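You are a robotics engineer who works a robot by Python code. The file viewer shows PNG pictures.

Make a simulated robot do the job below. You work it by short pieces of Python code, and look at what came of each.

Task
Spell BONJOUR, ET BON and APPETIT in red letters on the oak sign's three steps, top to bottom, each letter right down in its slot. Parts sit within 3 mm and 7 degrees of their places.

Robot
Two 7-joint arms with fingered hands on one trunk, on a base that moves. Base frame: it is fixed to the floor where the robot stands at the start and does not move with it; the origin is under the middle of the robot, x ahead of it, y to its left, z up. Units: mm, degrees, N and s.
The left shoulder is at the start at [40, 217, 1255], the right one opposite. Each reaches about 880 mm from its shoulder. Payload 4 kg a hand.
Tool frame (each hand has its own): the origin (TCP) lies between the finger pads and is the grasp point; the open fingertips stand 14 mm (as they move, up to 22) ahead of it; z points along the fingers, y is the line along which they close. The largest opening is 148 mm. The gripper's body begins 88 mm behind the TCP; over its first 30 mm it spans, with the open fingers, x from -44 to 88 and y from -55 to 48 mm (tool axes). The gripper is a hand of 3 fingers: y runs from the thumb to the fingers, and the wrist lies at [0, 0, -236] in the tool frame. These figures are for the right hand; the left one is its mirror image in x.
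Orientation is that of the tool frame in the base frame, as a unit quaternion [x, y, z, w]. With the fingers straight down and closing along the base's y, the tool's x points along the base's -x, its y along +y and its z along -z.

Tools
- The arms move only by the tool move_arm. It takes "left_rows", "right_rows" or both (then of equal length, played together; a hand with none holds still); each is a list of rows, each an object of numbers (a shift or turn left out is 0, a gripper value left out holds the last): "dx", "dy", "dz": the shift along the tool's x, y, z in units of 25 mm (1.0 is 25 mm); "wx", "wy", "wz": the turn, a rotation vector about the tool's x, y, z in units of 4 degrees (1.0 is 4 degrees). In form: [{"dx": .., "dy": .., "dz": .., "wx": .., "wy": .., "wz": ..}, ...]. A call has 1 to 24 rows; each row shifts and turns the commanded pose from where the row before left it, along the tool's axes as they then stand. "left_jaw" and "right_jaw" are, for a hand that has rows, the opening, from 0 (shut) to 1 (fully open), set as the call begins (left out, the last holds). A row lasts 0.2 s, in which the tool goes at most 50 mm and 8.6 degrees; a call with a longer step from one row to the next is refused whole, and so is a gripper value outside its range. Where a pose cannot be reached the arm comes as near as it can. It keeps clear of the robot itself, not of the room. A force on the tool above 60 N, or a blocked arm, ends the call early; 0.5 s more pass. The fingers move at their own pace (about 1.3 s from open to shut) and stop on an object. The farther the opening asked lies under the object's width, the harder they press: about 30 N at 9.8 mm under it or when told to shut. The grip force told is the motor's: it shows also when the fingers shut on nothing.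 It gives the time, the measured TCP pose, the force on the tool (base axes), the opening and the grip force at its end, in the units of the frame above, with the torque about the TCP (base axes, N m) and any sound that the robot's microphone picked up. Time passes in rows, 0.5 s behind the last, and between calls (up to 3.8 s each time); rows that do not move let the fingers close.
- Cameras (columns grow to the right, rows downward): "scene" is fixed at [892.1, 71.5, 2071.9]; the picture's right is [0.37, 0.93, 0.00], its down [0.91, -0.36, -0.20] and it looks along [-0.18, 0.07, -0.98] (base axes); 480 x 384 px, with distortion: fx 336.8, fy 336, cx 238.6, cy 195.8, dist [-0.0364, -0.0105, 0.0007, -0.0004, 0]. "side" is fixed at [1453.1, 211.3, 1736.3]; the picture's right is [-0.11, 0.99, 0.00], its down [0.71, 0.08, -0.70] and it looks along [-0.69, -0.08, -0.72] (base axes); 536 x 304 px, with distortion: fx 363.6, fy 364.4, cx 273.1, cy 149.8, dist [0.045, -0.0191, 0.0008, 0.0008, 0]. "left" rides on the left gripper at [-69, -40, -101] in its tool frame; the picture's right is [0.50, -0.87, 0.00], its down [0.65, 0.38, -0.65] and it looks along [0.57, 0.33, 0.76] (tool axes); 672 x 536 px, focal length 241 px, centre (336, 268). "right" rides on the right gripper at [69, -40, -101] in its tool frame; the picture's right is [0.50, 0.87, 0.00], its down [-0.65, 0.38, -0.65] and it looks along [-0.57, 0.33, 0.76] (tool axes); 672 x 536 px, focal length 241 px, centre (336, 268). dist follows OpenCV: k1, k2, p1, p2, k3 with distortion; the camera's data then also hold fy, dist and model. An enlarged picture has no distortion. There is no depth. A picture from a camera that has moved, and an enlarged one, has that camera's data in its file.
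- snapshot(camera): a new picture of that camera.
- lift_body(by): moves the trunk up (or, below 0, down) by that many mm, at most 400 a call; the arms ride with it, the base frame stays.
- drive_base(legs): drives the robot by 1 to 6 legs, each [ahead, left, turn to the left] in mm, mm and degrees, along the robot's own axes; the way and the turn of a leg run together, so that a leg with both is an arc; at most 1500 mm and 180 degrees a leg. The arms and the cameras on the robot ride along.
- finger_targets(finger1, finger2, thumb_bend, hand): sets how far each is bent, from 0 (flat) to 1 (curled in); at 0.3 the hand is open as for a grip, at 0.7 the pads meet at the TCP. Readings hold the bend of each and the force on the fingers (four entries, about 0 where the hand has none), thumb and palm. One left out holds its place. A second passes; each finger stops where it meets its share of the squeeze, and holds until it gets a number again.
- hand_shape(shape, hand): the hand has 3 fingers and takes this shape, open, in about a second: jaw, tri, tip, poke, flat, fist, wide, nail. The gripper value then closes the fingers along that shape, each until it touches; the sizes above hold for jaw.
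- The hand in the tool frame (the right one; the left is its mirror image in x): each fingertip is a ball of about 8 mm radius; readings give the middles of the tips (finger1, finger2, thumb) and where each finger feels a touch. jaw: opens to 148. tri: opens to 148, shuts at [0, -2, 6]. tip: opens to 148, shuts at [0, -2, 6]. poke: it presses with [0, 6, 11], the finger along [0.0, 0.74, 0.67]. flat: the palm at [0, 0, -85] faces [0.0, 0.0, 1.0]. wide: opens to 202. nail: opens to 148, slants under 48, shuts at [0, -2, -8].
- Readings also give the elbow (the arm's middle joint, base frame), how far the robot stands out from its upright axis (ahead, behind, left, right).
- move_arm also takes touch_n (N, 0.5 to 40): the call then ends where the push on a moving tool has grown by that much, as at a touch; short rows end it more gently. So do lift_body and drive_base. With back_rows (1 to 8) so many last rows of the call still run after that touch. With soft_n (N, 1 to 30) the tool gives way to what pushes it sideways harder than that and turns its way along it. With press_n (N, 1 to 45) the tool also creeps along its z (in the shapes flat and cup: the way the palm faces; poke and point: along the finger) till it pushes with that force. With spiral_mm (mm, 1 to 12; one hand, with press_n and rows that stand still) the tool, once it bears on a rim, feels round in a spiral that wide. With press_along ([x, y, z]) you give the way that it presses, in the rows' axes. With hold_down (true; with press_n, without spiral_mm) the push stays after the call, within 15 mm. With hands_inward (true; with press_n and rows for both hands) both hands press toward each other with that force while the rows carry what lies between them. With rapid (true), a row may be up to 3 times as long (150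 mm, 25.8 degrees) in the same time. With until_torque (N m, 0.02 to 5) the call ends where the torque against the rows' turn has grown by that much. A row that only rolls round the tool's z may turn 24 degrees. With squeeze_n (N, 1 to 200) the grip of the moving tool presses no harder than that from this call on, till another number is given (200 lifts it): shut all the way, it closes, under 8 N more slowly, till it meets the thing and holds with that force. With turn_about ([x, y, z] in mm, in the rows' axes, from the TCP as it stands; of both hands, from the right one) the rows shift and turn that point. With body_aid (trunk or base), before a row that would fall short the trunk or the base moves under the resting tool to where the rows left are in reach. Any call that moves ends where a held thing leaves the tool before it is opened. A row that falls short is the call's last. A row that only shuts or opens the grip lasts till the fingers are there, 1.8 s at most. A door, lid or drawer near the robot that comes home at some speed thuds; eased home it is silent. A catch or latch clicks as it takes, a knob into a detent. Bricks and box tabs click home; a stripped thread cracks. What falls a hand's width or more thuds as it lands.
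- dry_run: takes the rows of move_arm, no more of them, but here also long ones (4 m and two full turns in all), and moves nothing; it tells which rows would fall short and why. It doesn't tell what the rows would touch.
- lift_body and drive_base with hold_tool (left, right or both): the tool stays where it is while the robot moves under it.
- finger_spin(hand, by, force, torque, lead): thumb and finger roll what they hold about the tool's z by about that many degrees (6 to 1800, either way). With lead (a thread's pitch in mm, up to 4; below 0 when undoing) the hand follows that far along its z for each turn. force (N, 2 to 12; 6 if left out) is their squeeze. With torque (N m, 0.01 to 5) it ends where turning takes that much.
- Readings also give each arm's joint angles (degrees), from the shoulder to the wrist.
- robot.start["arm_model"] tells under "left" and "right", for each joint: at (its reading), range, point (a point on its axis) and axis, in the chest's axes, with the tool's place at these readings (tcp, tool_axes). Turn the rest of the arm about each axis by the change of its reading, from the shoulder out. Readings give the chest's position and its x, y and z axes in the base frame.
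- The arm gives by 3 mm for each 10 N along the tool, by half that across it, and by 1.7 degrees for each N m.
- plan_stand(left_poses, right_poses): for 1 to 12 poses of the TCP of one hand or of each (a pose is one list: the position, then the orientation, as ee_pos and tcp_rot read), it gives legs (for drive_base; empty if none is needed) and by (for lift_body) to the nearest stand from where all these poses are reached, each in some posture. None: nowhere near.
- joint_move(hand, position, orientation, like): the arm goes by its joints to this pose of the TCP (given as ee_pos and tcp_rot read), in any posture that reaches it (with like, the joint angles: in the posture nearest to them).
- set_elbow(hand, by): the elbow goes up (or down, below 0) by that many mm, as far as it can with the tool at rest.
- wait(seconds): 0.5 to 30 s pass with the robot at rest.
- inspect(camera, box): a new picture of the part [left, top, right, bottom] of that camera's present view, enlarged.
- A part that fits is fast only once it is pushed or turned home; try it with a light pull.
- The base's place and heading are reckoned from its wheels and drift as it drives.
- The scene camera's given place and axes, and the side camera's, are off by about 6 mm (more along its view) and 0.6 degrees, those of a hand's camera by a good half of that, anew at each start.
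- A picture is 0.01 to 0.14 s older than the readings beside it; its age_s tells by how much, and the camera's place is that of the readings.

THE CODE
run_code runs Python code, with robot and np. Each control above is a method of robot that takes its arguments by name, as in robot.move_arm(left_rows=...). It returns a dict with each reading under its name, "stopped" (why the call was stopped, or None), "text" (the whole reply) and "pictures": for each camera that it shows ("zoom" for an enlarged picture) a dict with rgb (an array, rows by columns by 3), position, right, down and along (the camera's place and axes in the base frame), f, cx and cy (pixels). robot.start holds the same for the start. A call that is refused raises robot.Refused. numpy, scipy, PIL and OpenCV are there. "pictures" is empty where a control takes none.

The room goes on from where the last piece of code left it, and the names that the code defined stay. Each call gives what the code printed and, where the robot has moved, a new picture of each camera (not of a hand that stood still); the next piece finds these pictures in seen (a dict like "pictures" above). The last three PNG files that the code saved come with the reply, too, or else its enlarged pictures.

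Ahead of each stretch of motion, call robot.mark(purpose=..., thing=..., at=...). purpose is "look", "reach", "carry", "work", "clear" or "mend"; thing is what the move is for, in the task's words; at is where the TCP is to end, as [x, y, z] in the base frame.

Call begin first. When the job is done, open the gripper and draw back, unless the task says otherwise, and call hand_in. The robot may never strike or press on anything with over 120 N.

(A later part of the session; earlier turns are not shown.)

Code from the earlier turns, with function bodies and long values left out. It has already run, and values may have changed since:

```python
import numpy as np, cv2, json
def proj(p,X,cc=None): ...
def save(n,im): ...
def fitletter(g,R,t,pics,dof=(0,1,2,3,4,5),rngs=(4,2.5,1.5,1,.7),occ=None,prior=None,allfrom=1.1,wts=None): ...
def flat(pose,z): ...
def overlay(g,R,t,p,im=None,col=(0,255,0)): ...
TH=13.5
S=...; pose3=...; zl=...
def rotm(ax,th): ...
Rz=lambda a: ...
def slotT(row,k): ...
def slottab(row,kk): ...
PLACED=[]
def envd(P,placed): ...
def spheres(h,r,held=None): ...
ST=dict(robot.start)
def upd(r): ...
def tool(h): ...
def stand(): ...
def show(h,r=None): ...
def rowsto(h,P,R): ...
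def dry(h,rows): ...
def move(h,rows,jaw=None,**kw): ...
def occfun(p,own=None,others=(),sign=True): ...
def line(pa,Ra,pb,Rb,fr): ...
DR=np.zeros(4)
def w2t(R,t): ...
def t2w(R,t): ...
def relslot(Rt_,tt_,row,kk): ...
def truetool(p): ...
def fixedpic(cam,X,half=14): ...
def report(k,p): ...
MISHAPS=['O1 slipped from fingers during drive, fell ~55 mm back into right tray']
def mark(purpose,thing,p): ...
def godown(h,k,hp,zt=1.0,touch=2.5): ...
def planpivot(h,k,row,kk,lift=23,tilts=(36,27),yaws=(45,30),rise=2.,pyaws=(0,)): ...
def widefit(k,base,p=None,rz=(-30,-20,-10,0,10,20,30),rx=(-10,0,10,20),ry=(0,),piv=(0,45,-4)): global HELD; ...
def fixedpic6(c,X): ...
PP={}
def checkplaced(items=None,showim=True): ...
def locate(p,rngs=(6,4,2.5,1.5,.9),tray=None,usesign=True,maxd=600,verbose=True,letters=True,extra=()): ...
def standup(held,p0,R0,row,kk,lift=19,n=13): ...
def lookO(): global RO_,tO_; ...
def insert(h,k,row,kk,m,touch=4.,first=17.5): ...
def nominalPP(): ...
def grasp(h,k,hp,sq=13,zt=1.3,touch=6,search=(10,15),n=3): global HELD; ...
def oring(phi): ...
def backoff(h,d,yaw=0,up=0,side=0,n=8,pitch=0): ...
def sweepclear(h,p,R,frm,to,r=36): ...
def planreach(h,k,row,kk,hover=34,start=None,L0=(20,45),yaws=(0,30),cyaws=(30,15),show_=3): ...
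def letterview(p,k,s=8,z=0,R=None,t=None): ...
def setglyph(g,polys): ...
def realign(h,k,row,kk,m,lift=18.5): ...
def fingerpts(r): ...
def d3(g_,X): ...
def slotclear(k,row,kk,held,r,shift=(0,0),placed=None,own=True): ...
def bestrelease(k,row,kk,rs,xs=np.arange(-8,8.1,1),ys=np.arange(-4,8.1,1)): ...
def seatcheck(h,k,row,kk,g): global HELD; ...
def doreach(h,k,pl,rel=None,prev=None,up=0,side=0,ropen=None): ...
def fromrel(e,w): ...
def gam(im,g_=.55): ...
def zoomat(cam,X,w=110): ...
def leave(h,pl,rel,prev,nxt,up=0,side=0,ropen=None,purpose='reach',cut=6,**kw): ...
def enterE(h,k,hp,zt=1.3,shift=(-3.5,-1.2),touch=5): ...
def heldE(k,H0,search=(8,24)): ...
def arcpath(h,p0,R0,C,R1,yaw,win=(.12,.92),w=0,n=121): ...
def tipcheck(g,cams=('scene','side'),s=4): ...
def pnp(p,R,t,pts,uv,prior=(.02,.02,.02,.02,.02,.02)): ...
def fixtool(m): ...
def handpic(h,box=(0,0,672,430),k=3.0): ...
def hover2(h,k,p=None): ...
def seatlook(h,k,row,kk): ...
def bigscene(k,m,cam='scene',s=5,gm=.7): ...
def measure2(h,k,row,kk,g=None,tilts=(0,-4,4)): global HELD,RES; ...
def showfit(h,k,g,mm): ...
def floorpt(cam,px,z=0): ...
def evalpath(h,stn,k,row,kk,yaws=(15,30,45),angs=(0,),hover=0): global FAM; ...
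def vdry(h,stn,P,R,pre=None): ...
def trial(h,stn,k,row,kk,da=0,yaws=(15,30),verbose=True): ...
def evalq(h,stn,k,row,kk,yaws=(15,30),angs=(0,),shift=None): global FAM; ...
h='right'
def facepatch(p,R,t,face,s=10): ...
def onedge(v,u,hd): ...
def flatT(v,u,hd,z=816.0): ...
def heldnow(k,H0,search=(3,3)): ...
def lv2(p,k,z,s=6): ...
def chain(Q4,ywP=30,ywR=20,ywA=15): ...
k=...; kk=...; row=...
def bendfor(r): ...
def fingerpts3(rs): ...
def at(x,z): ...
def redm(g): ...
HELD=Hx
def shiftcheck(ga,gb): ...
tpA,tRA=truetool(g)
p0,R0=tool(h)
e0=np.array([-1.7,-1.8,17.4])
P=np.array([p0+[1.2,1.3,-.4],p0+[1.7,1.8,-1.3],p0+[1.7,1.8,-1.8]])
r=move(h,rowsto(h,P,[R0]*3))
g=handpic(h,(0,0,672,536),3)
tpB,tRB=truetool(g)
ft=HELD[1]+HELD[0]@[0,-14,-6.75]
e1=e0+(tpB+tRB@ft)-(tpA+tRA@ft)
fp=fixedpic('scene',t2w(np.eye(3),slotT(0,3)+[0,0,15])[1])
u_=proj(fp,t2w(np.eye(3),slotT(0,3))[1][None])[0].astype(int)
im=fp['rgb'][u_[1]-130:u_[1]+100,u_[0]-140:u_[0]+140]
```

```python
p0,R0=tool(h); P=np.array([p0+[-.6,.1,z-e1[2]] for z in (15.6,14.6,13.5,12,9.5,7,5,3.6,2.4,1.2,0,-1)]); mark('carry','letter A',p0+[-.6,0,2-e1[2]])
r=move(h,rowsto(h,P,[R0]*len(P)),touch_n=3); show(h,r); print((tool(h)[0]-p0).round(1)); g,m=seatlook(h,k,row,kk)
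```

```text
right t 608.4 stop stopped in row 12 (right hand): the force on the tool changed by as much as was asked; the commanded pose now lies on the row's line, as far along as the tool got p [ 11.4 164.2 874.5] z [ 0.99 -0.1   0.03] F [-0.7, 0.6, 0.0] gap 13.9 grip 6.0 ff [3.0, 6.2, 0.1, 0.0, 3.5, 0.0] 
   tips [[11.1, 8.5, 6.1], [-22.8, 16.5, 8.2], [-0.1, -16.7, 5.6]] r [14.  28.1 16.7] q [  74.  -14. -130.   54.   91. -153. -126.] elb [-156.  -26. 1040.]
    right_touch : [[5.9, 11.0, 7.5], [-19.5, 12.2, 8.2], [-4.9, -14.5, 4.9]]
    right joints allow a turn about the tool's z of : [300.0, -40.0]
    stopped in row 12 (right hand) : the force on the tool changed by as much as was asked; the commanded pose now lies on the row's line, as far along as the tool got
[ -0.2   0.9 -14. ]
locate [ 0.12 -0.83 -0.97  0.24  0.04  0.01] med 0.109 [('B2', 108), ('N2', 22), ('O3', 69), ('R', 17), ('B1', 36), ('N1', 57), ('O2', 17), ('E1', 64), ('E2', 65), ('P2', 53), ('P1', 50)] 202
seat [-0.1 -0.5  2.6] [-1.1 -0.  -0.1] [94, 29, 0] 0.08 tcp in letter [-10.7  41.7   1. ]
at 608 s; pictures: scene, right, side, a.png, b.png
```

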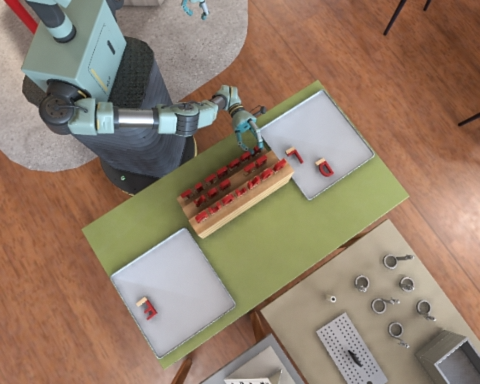

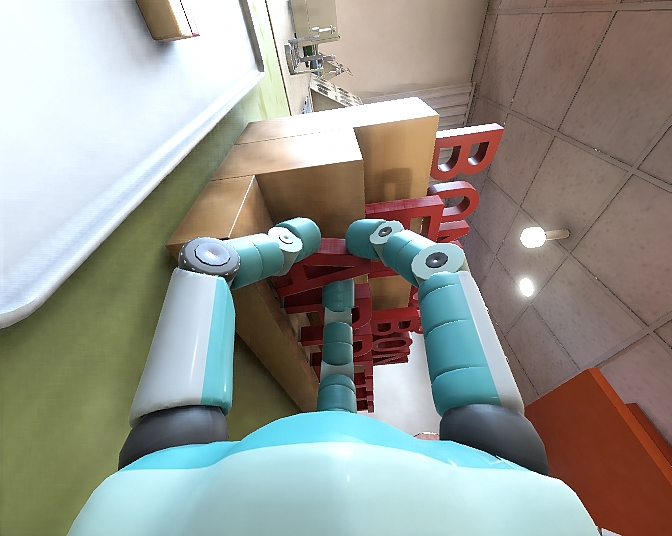

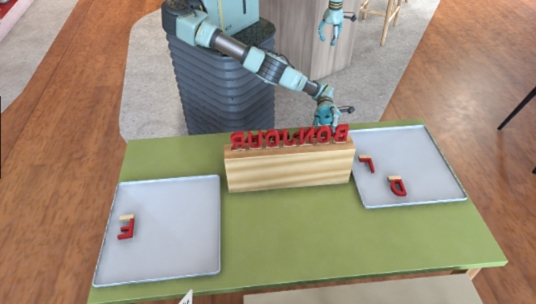

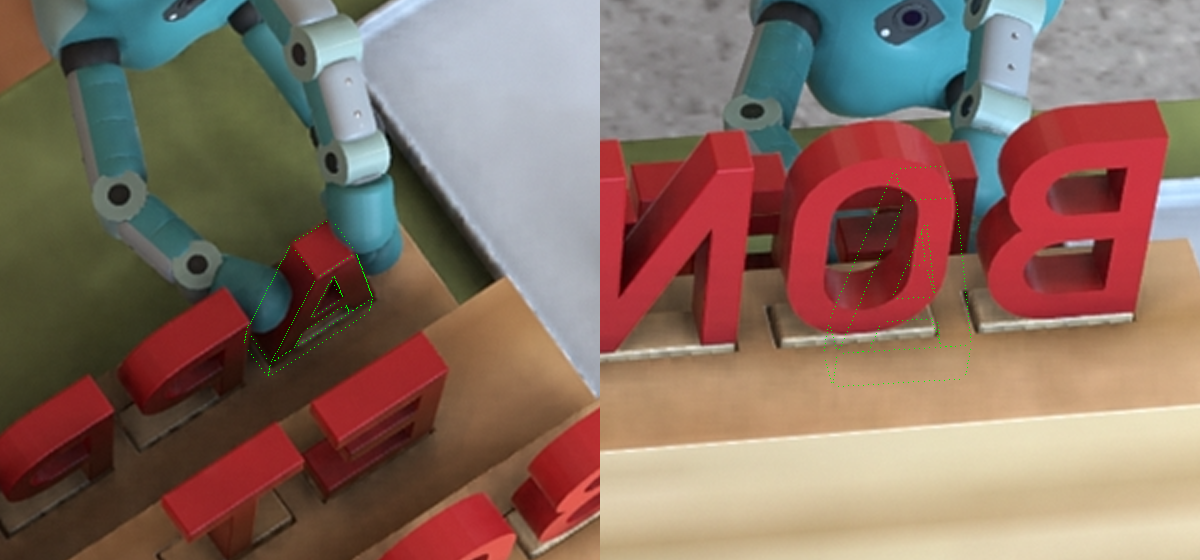

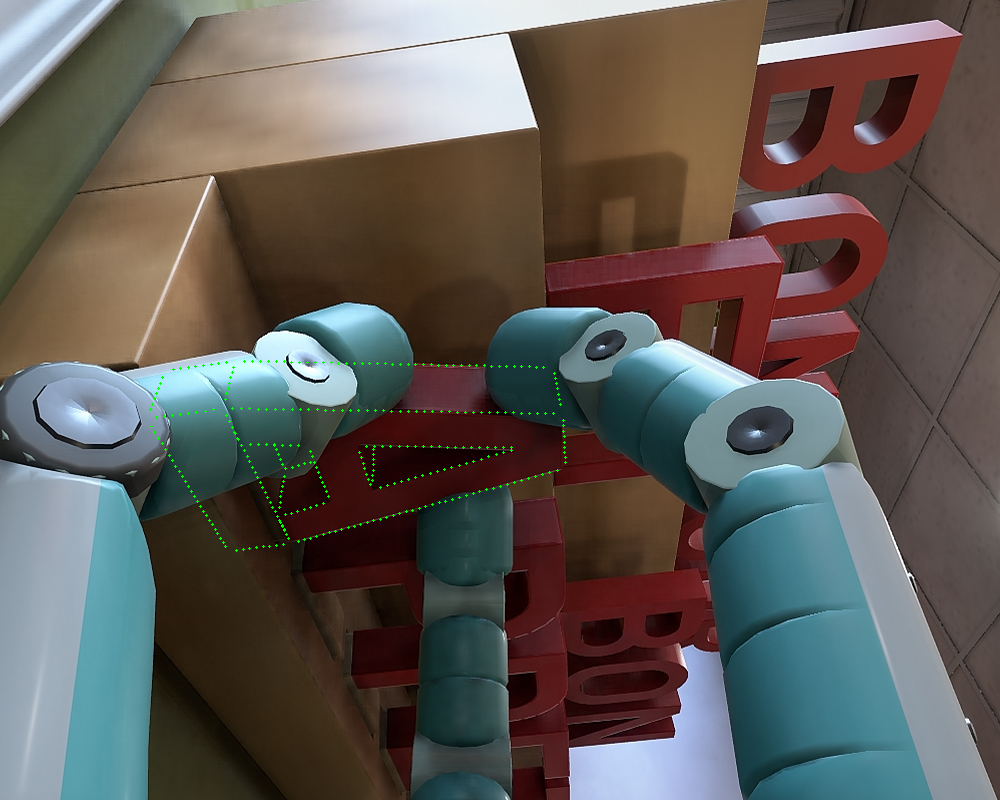

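```python
PURP=None; MISHAPS[-1]+=' before seating'; PLACED.append(('A',0,3)); nominalPP(); p0,R0=tool(h); stn=stand(); q0=np.array(ST[h+'_joint angles']); Rl,tl=HELD
F,Rr_=fingerpts3([20,31,20.5]); F[1]+=np.linspace(1,0,9)[:,None]*[0,0,2.5]; X=(F-tl)@Rl
print('own',(d3('A',X)-Rr_).min(1).round(1),'P1',(d3('P',X+[-51,0,0])-Rr_).min(1).round(1),'step',(np.hypot(np.maximum(X[...,1]+2,0),np.maximum(X[...,2]-(21-TH/2),0))-Rr_).min(1).round(1))
pf=np.array([-75,130,985.]); Rf=Rz(22)@rotm(np.array([0,1.,0]),np.radians(32))@R0
ks=np.array([[-6,0,.7],[-16,.5,1.5],[-28,1,5]]); P2_,R2_=line(p0+ks[-1],R0,pf,Rf,[.14,.3,.46,.62,.78,.92,1]); s_=np.array([.14,.3,.46,.62,.78,.92,1]); P2_[:,0]-=14*np.sin(np.pi*s_)
P=np.vstack([p0+ks,P2_]); Rs=[R0]*3+list(R2_); rows=rowsto(h,P,Rs); print(dry(h,rows),Rf[:,2].round(2))
for P_,R_,r_ in zip(P,Rs,[25]*4+[50,82,82,82,82,82]):
    SP,SR=spheres(h,r_); print(round(float((envd(P_+SP@R_.T,PLACED)-SR).min())),end=' ')
```

```text
own [ 1.7 -0.  -0.5] P1 [40.4 -2.2 40.7] step [54.1 26.9  0.3]
None [ 0.84  0.23 -0.5 ]
-9 -2 9 24 41 38 60 79 89 95
at 608 s; pictures: scene, side
```

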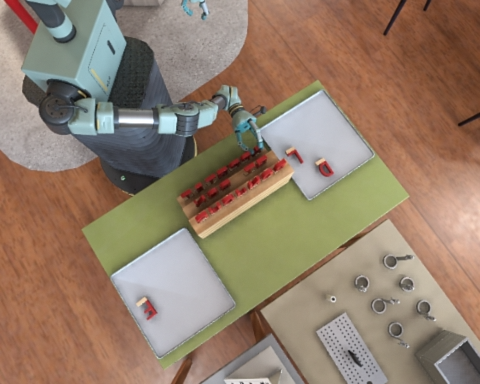

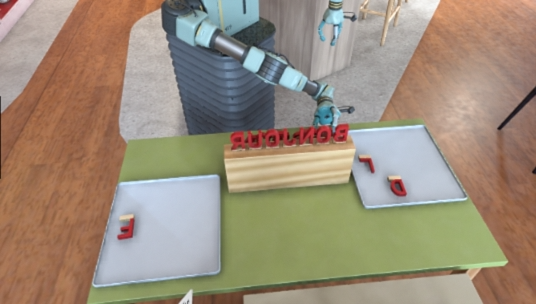

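```python
mark('clear','letter A',P[-1]); r=upd(robot.finger_targets(finger1=bendfor(21),finger2=bendfor(30.5),thumb_bend=bendfor(20.5),hand=h)); show(h,r); print(ST['right_bend'])
gz=handpic(h,(220,200,420,320),5); save('a',gz['rgb'])
```

```text
right t 609.4 stop None p [ 11.4 164.2 874.2] z [ 0.99 -0.1   0.03] F [1.0, -0.4, 0.1] gap 21.3 grip 0.3 ff [0.0, 0.3, 0.0, 0.0, 0.2, 0.0] 
   tips [[16.4, 12.0, 7.7], [-26.6, 17.6, 8.2], [0.4, -19.9, 5.0]] r [20.3 31.9 19.9] q [  74.  -14. -130.   54.   91. -153. -126.] elb [-156.  -26. 1040.]
    left_mean force : [0.32, -0.32, -0.31]
    right_mean force : [-0.32, 0.04, 0.23]
[0.63, 0.57, 0.62]
at 609 s; pictures: scene, right, side, a.png
```

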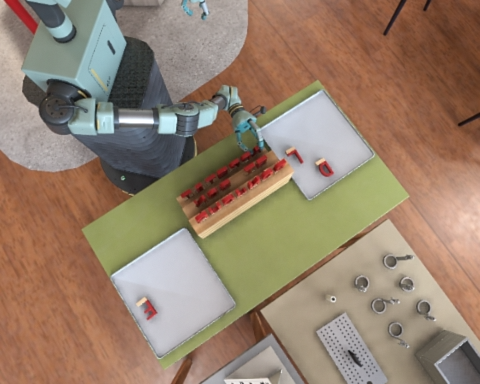

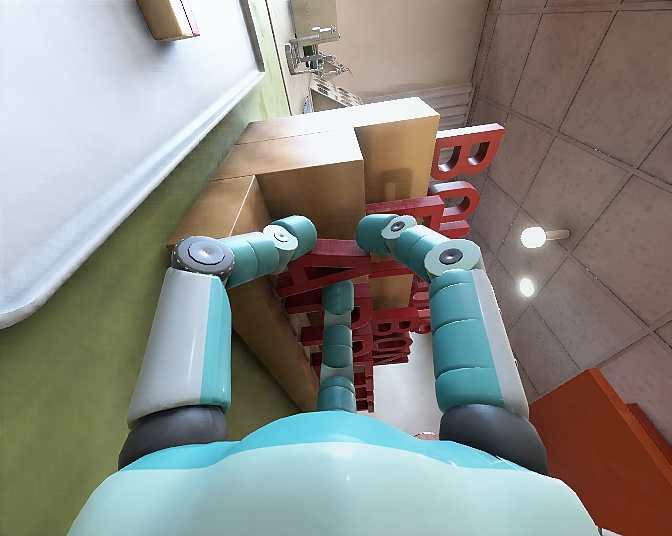

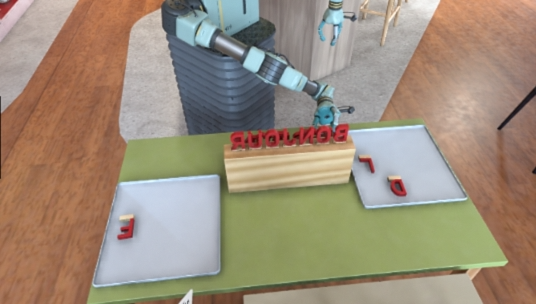

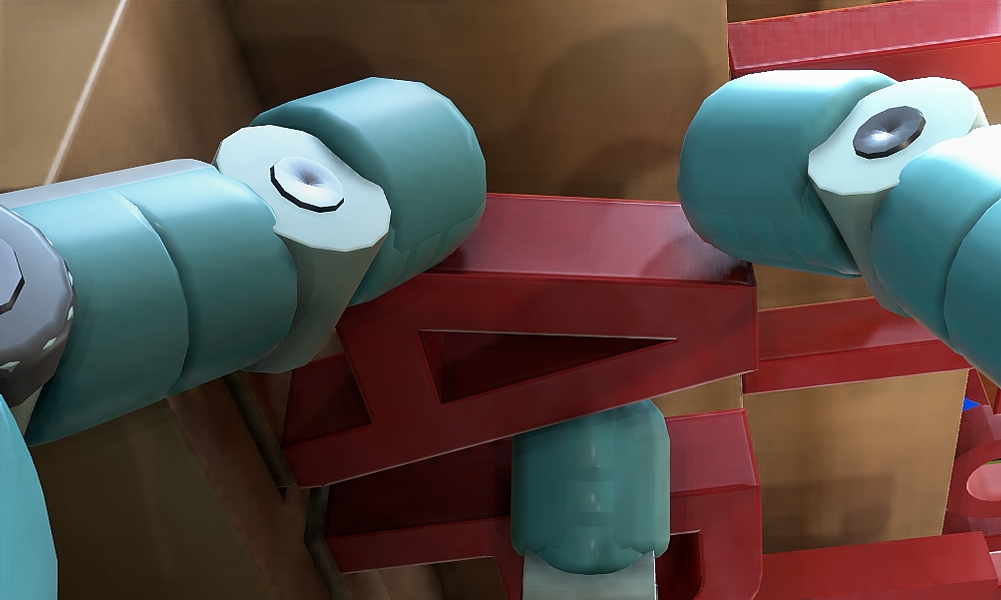

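```python
p0,R0=tool(h); ks=np.array([[-3,0,0],[-9,.2,0],[-18,.6,.5],[-30,1,4]]); s_=np.array([.12,.28,.46,.62,.78,.92,1]); P2_,R2_=line(p0+ks[-1],R0,pf,Rf,list(s_)); P2_[:,0]-=14*np.sin(np.pi*s_)
P=np.vstack([p0+ks,P2_]); Rs=[R0]*4+list(R2_); rows=rowsto(h,P,Rs); mark('clear','letter A',pf)
r=move(h,rows[:6]); show(h,r)
if not r['stopped']: r=move(h,rows[6:],1.0); show(h,r)
checkplaced(); nominalPP()
```

```text
right t 611.2 stop None p [-43.9 153.8 909.4] z [ 0.99  0.01 -0.12] F [-0.1, 0.1, -0.3] gap 21.0 grip 0.0 ff [0.0, 0.1, 0.0, 0.0, 0.1, 0.0] 
   tips [[17.8, 10.6, 6.5], [-26.6, 15.3, 6.3], [-0.6, -20.9, 6.4]] r [20.7 30.7 20.9] q [  89.  -15. -134.   81.  117. -157. -110.] elb [-149.  -15. 1126.]
    right joints allow a turn about the tool's z of : [290.0, -60.0]
right t 613.2 stop None p [-72.8 128.2 984.8] z [ 0.84  0.23 -0.5 ] F [0.1, -1.1, 0.8] gap 146.2 grip 0.0 ff [0.0, 0.0, 0.1, 0.0, 0.0, 0.0] 
   tips [[70.7, 40.8, 6.4], [-71.5, 40.7, 6.5], [0.6, -81.9, 6.2]] r [81.6 82.3 81.9] q [ 104.    2. -115.  113.  107. -139. -134.] elb [ -72.  -78. 1232.]
    right joints allow a turn about the tool's z of : [310.0, -40.0]
placed A [0.2 0.6 1.9] [ 1.2 -0.3 -0.1] [72] 0.09
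at 613 s; pictures: scene, right, side, c.png
```

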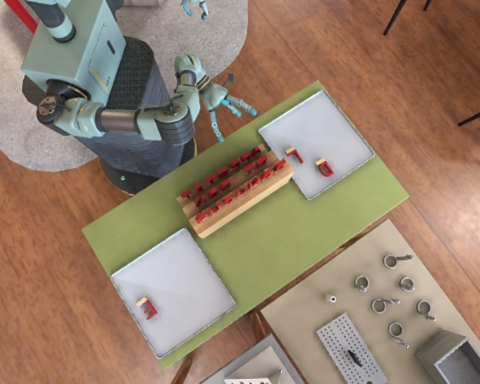

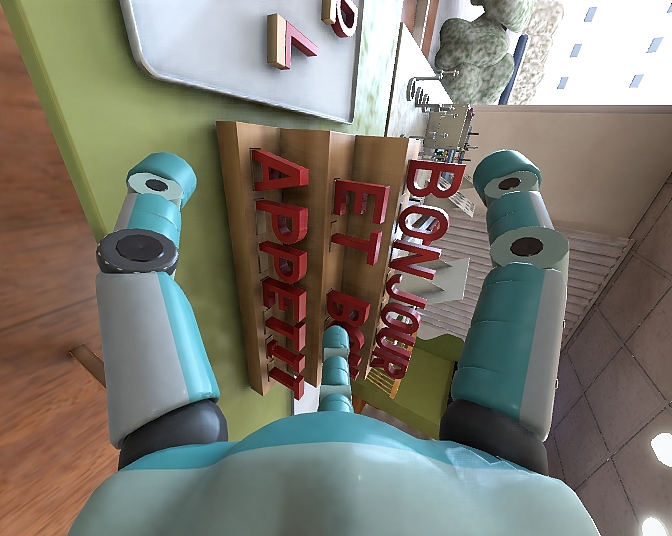

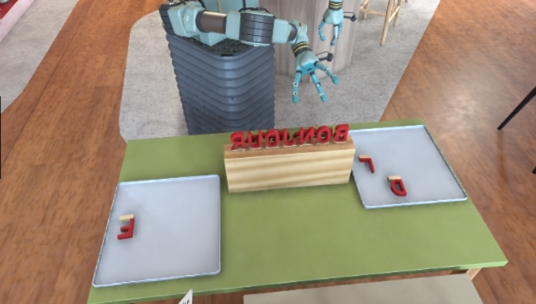

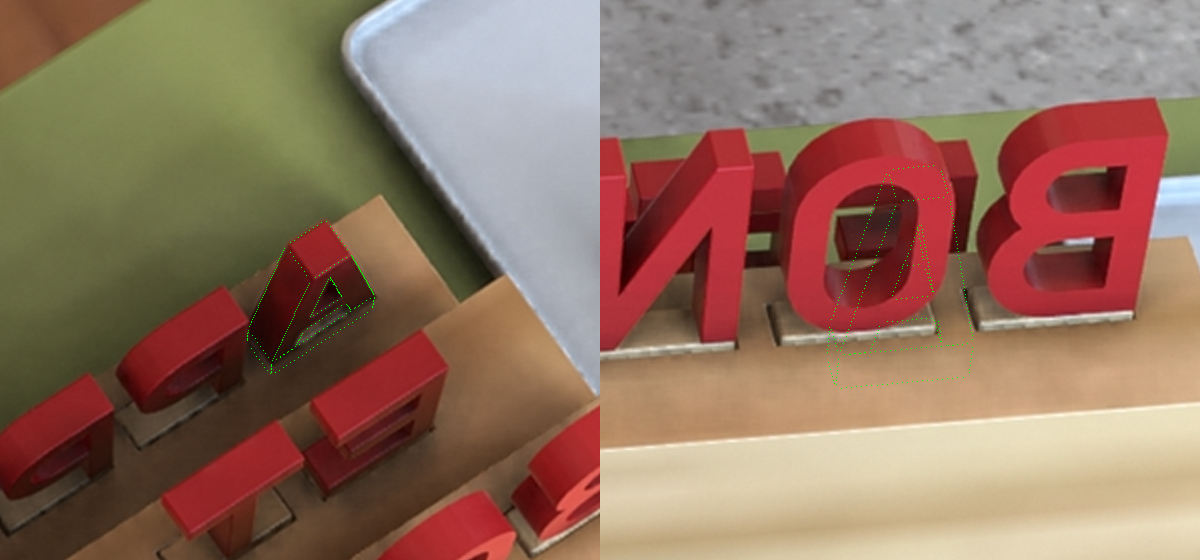

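```python
g=handpic(h,(0,0,672,536),3); g['dr']=DR.copy(); locate(g,(4,3,2,1.2,.8)); gz=handpic(h,(205,110,485,410),5); gz['dr']=DR.copy(); gz['nz']=g['nz'].copy(); locate(gz,(1.5,1,.8))
tp,tR=truetool(g); tRw,tpw=t2w(tR,tp)
for k_,r_,kk_ in sorted(PLACED,key=lambda x:(-x[1],-x[2])):
    Rb,tb=slottab(r_,kk_); R,t=t2w(Rb,tb+[0,0,2]); ps=[fixedpic(c,t+R@[0,15,0]) for c in ('scene','side')]
    oc=occfun(dict(tool=(tpw,tRw),tips=g['tips'],dr=np.zeros(4)),k_,list(PP.items()),True)
    R,t,inf=fitletter(k_[0],R,t,[gz]+ps,rngs=(2.5,1.5,1,.7),occ=oc,prior=(.1,.05,.1,.2,.2,.2)); e,w=relslot(*w2t(R,t),r_,kk_); print(k_,r_,kk_,(e-[0,0,2]).round(1),w.round(1),inf['n'],round(inf['med'],2))
# front view, rectified on each step's letter plane
rowsim=[]
for r_ in (2,1,0):
    c=slotT(r_,0); us=np.arange(200,-200,-.25); zs=np.arange(72,-10,-.25); U_,Z_=np.meshgrid(us,zs); P=np.c_[np.full(U_.size,c[0]-6.75),U_.ravel(),c[2]+Z_.ravel()]@Rz(S[2]).T+[S[0],S[1],0]
    uv=proj(gz,P).astype(np.float32).reshape(U_.shape+(2,)); rowsim.append(cv2.remap(gz['rgb'],uv[...,0],uv[...,1],cv2.INTER_CUBIC))
save('a',np.vstack(rowsim)); save('b',np.ascontiguousarray(np.rot90(gz['rgb'])))
for k_ in ('F','L','D'):
    R0_,t0_=flat(pose3[k_],zl); ps=[fixedpic(c,t0_) for c in ('scene','side')]; R,t,inf=fitletter(k_,R0_,t0_,ps,dof=(0,1,5),rngs=(3,2,1.2,.8),prior=[.05]*6); print(k_,(t-t0_).round(1),inf['n'],pose3[k_].round(1))
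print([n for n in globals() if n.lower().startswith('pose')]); print(MISHAPS)
```

```text
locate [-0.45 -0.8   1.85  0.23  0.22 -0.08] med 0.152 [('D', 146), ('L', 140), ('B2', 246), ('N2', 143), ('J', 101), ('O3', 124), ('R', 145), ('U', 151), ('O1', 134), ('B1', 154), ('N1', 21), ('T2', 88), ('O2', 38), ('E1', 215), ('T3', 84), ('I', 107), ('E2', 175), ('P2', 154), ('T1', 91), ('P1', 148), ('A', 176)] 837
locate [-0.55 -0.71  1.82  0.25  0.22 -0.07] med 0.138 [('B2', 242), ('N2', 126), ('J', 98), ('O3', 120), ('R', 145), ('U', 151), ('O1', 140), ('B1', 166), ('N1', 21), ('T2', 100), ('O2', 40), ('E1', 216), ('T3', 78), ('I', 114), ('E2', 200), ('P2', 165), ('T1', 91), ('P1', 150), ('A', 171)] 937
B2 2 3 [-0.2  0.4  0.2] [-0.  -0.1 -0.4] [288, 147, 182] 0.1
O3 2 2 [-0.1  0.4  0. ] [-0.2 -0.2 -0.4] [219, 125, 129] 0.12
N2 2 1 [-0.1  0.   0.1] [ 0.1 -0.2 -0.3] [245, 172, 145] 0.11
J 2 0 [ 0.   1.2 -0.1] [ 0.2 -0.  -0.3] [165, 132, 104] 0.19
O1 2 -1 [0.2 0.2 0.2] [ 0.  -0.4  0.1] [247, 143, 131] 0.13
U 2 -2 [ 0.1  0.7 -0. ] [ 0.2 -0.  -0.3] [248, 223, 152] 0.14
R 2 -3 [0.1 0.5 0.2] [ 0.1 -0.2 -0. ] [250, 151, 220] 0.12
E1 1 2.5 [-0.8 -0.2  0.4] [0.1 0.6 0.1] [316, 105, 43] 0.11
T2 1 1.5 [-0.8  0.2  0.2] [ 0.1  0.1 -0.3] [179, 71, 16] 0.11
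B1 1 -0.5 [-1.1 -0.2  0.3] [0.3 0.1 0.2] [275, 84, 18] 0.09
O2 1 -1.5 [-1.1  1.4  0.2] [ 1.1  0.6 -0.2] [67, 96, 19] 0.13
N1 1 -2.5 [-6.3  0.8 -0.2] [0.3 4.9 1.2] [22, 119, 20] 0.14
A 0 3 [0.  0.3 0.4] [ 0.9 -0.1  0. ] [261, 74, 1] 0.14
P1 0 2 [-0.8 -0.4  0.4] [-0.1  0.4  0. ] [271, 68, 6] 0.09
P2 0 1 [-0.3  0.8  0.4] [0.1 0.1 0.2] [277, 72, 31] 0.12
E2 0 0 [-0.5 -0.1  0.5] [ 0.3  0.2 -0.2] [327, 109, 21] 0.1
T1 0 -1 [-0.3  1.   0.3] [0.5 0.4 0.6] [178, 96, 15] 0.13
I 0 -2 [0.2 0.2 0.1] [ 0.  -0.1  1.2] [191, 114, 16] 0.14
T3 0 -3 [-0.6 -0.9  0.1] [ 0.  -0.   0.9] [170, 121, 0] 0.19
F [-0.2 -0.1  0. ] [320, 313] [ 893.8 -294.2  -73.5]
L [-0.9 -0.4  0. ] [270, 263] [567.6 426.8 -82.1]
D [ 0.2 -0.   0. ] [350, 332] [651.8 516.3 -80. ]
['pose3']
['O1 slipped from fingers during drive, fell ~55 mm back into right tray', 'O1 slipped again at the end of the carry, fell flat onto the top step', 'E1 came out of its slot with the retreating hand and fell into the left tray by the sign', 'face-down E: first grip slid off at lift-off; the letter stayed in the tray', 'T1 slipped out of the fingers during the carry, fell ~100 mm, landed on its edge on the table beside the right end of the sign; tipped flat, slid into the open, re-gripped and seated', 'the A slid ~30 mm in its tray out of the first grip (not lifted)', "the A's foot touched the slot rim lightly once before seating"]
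at 613 s; pictures: a.png, b.png
```

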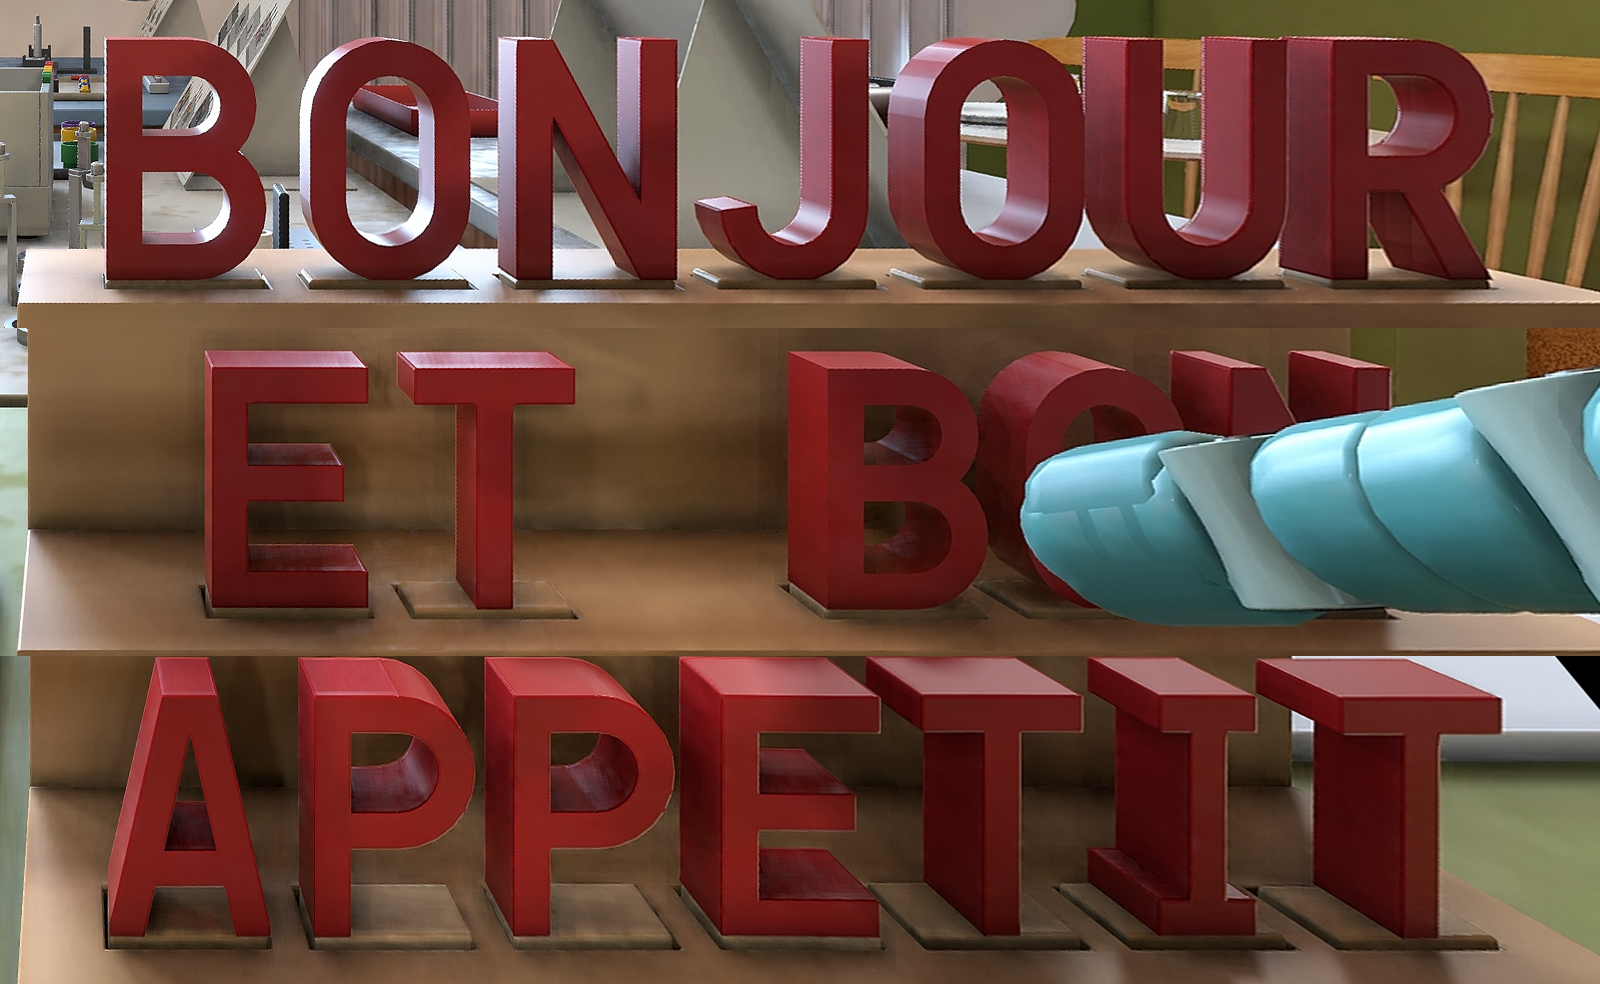

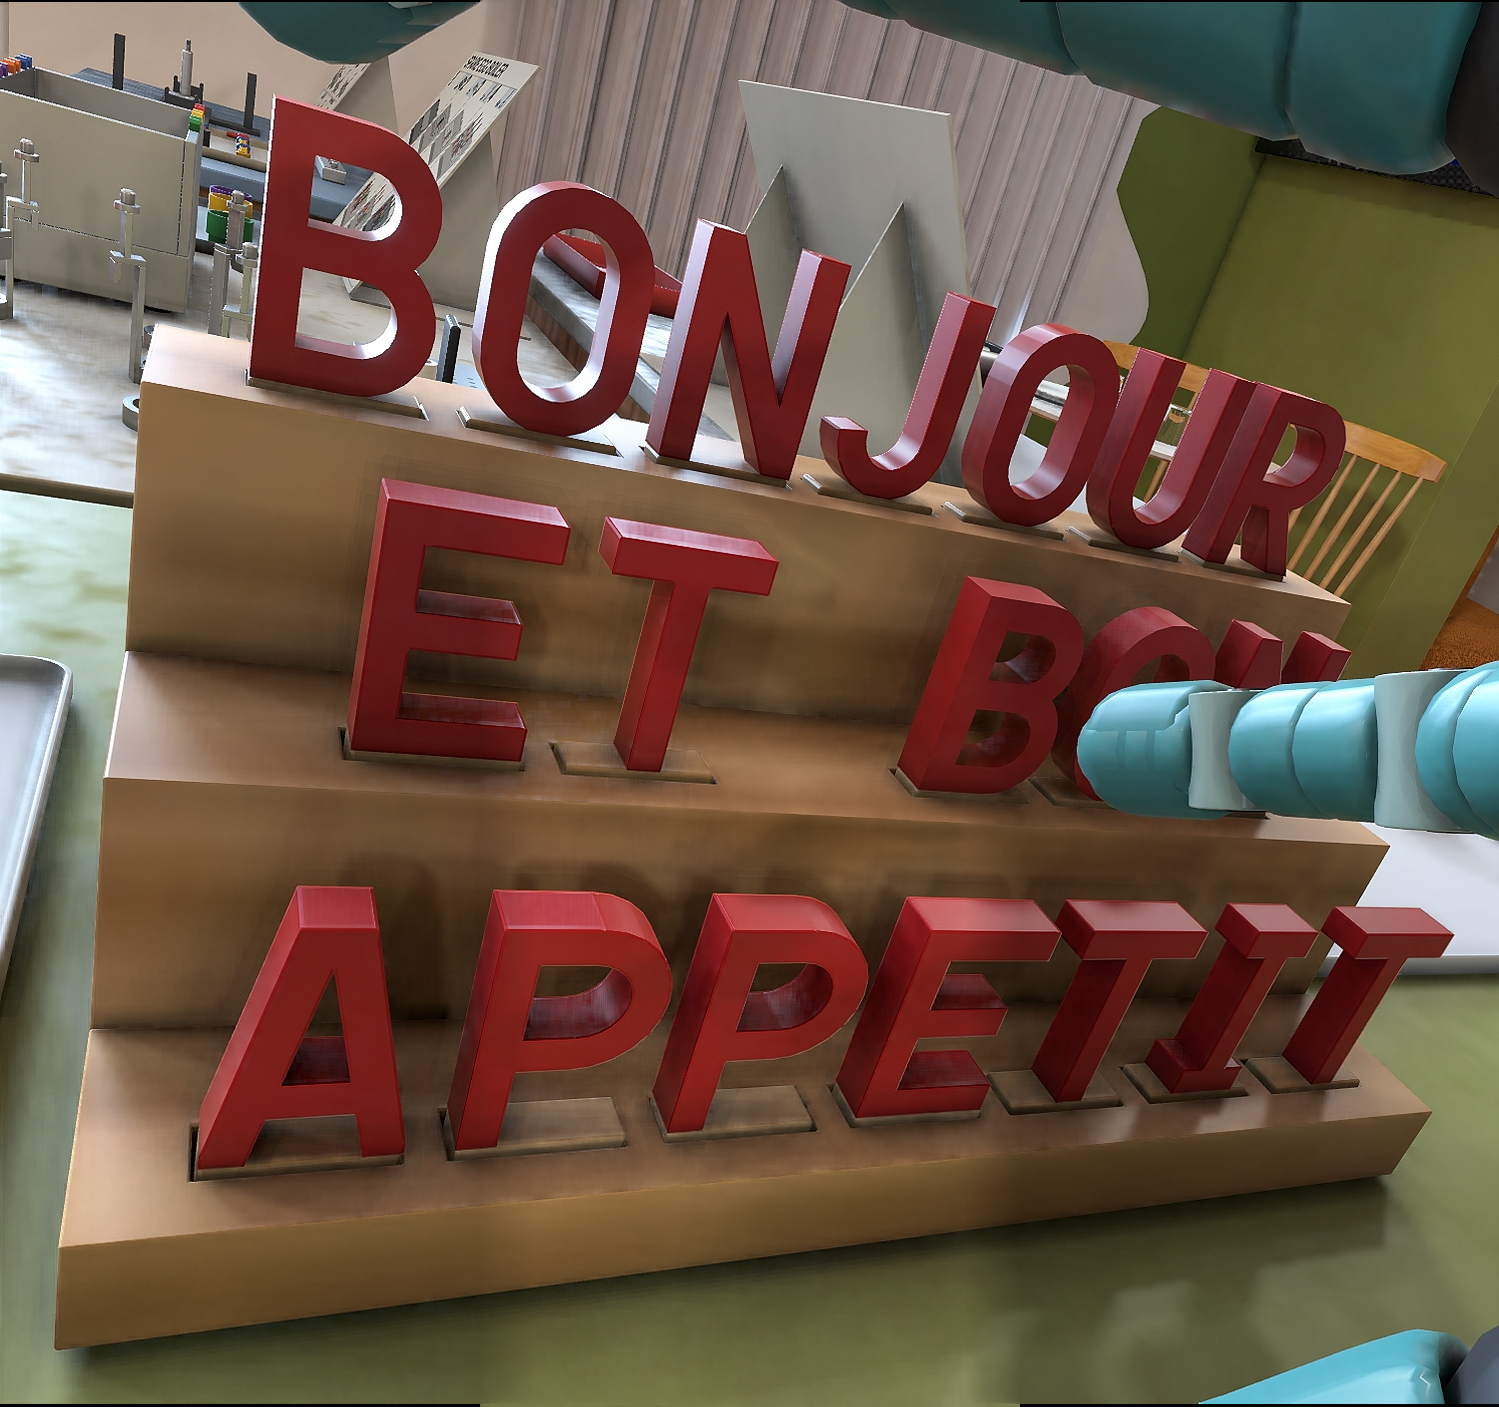

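```python
Rb,tb=slottab(1,-2.5); R,t=t2w(Rb,tb+[0,0,2]); ps=[fixedpic(c,t+R@[0,15,0]) for c in ('scene','side')]; p_=ps[0]
oc=occfun(dict(tool=(tpw,tRw),tips=g['tips'],dr=np.zeros(4)),'N1',list(PP.items()),True)
for rng in ((1,.7),(1.5,1,.7)):
    R2,t2,inf=fitletter('N',R,t,ps,rngs=rng,occ=oc,prior=(.1,.1,.1,.3,.3,.3)); e,w=relslot(*w2t(R2,t2),1,-2.5); print((e-[0,0,2]).round(1),w.round(1),inf['n'],round(inf['med'],2))
u_=proj(p_,(t+R@[0,25,-6])[None])[0].astype(int); c_=lambda im:cv2.resize(im[u_[1]-110:u_[1]+110,u_[0]-110:u_[0]+110],None,fx=3.6,fy=3.6,interpolation=cv2.INTER_CUBIC)
save('a',np.hstack([c_(p_['rgb']),c_(overlay('N',R,t,p_))]))
im=robot.inspect(camera='scene',box=[165,130,305,245])['pictures']['zoom']['rgb']; save('b',im)
```

```text
[-0.1  0.8 -0.1] [ 0.3 -0.2  0.3] [76, 21] 0.09
[-0.1  0.9 -0.2] [ 0.4 -0.2  0.5] [96, 21] 0.09
at 613 s; pictures: a.png, b.png
```

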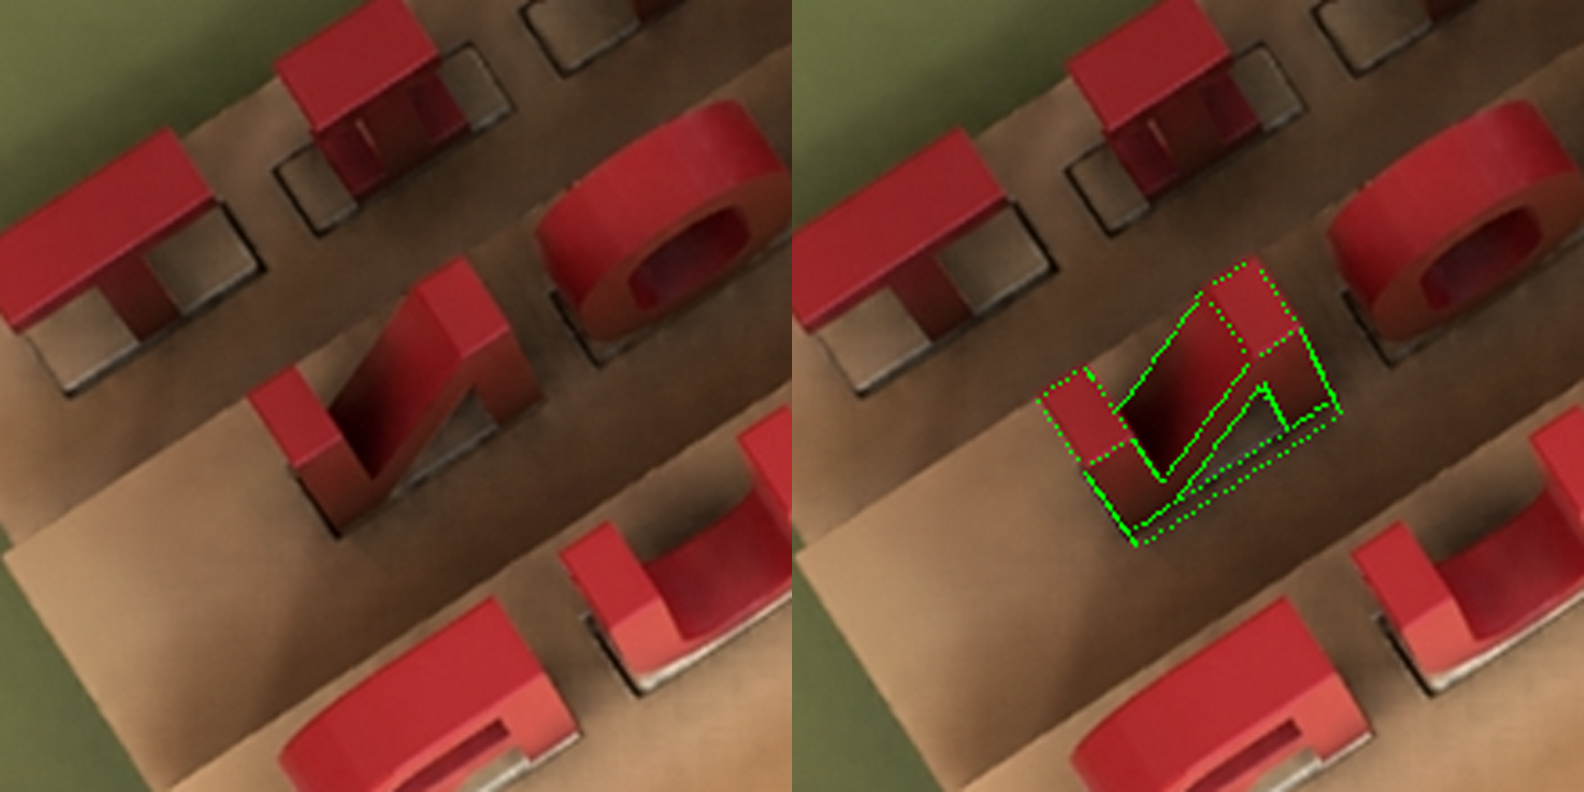

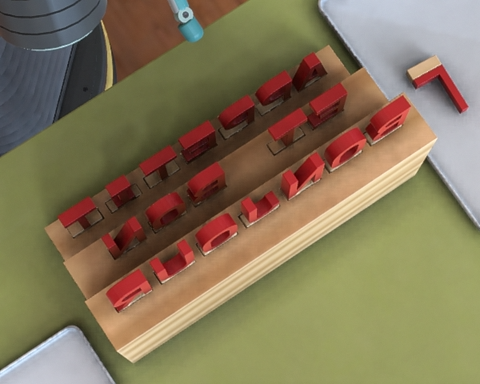

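Request:
hand_in()

```text
Handed in.
```

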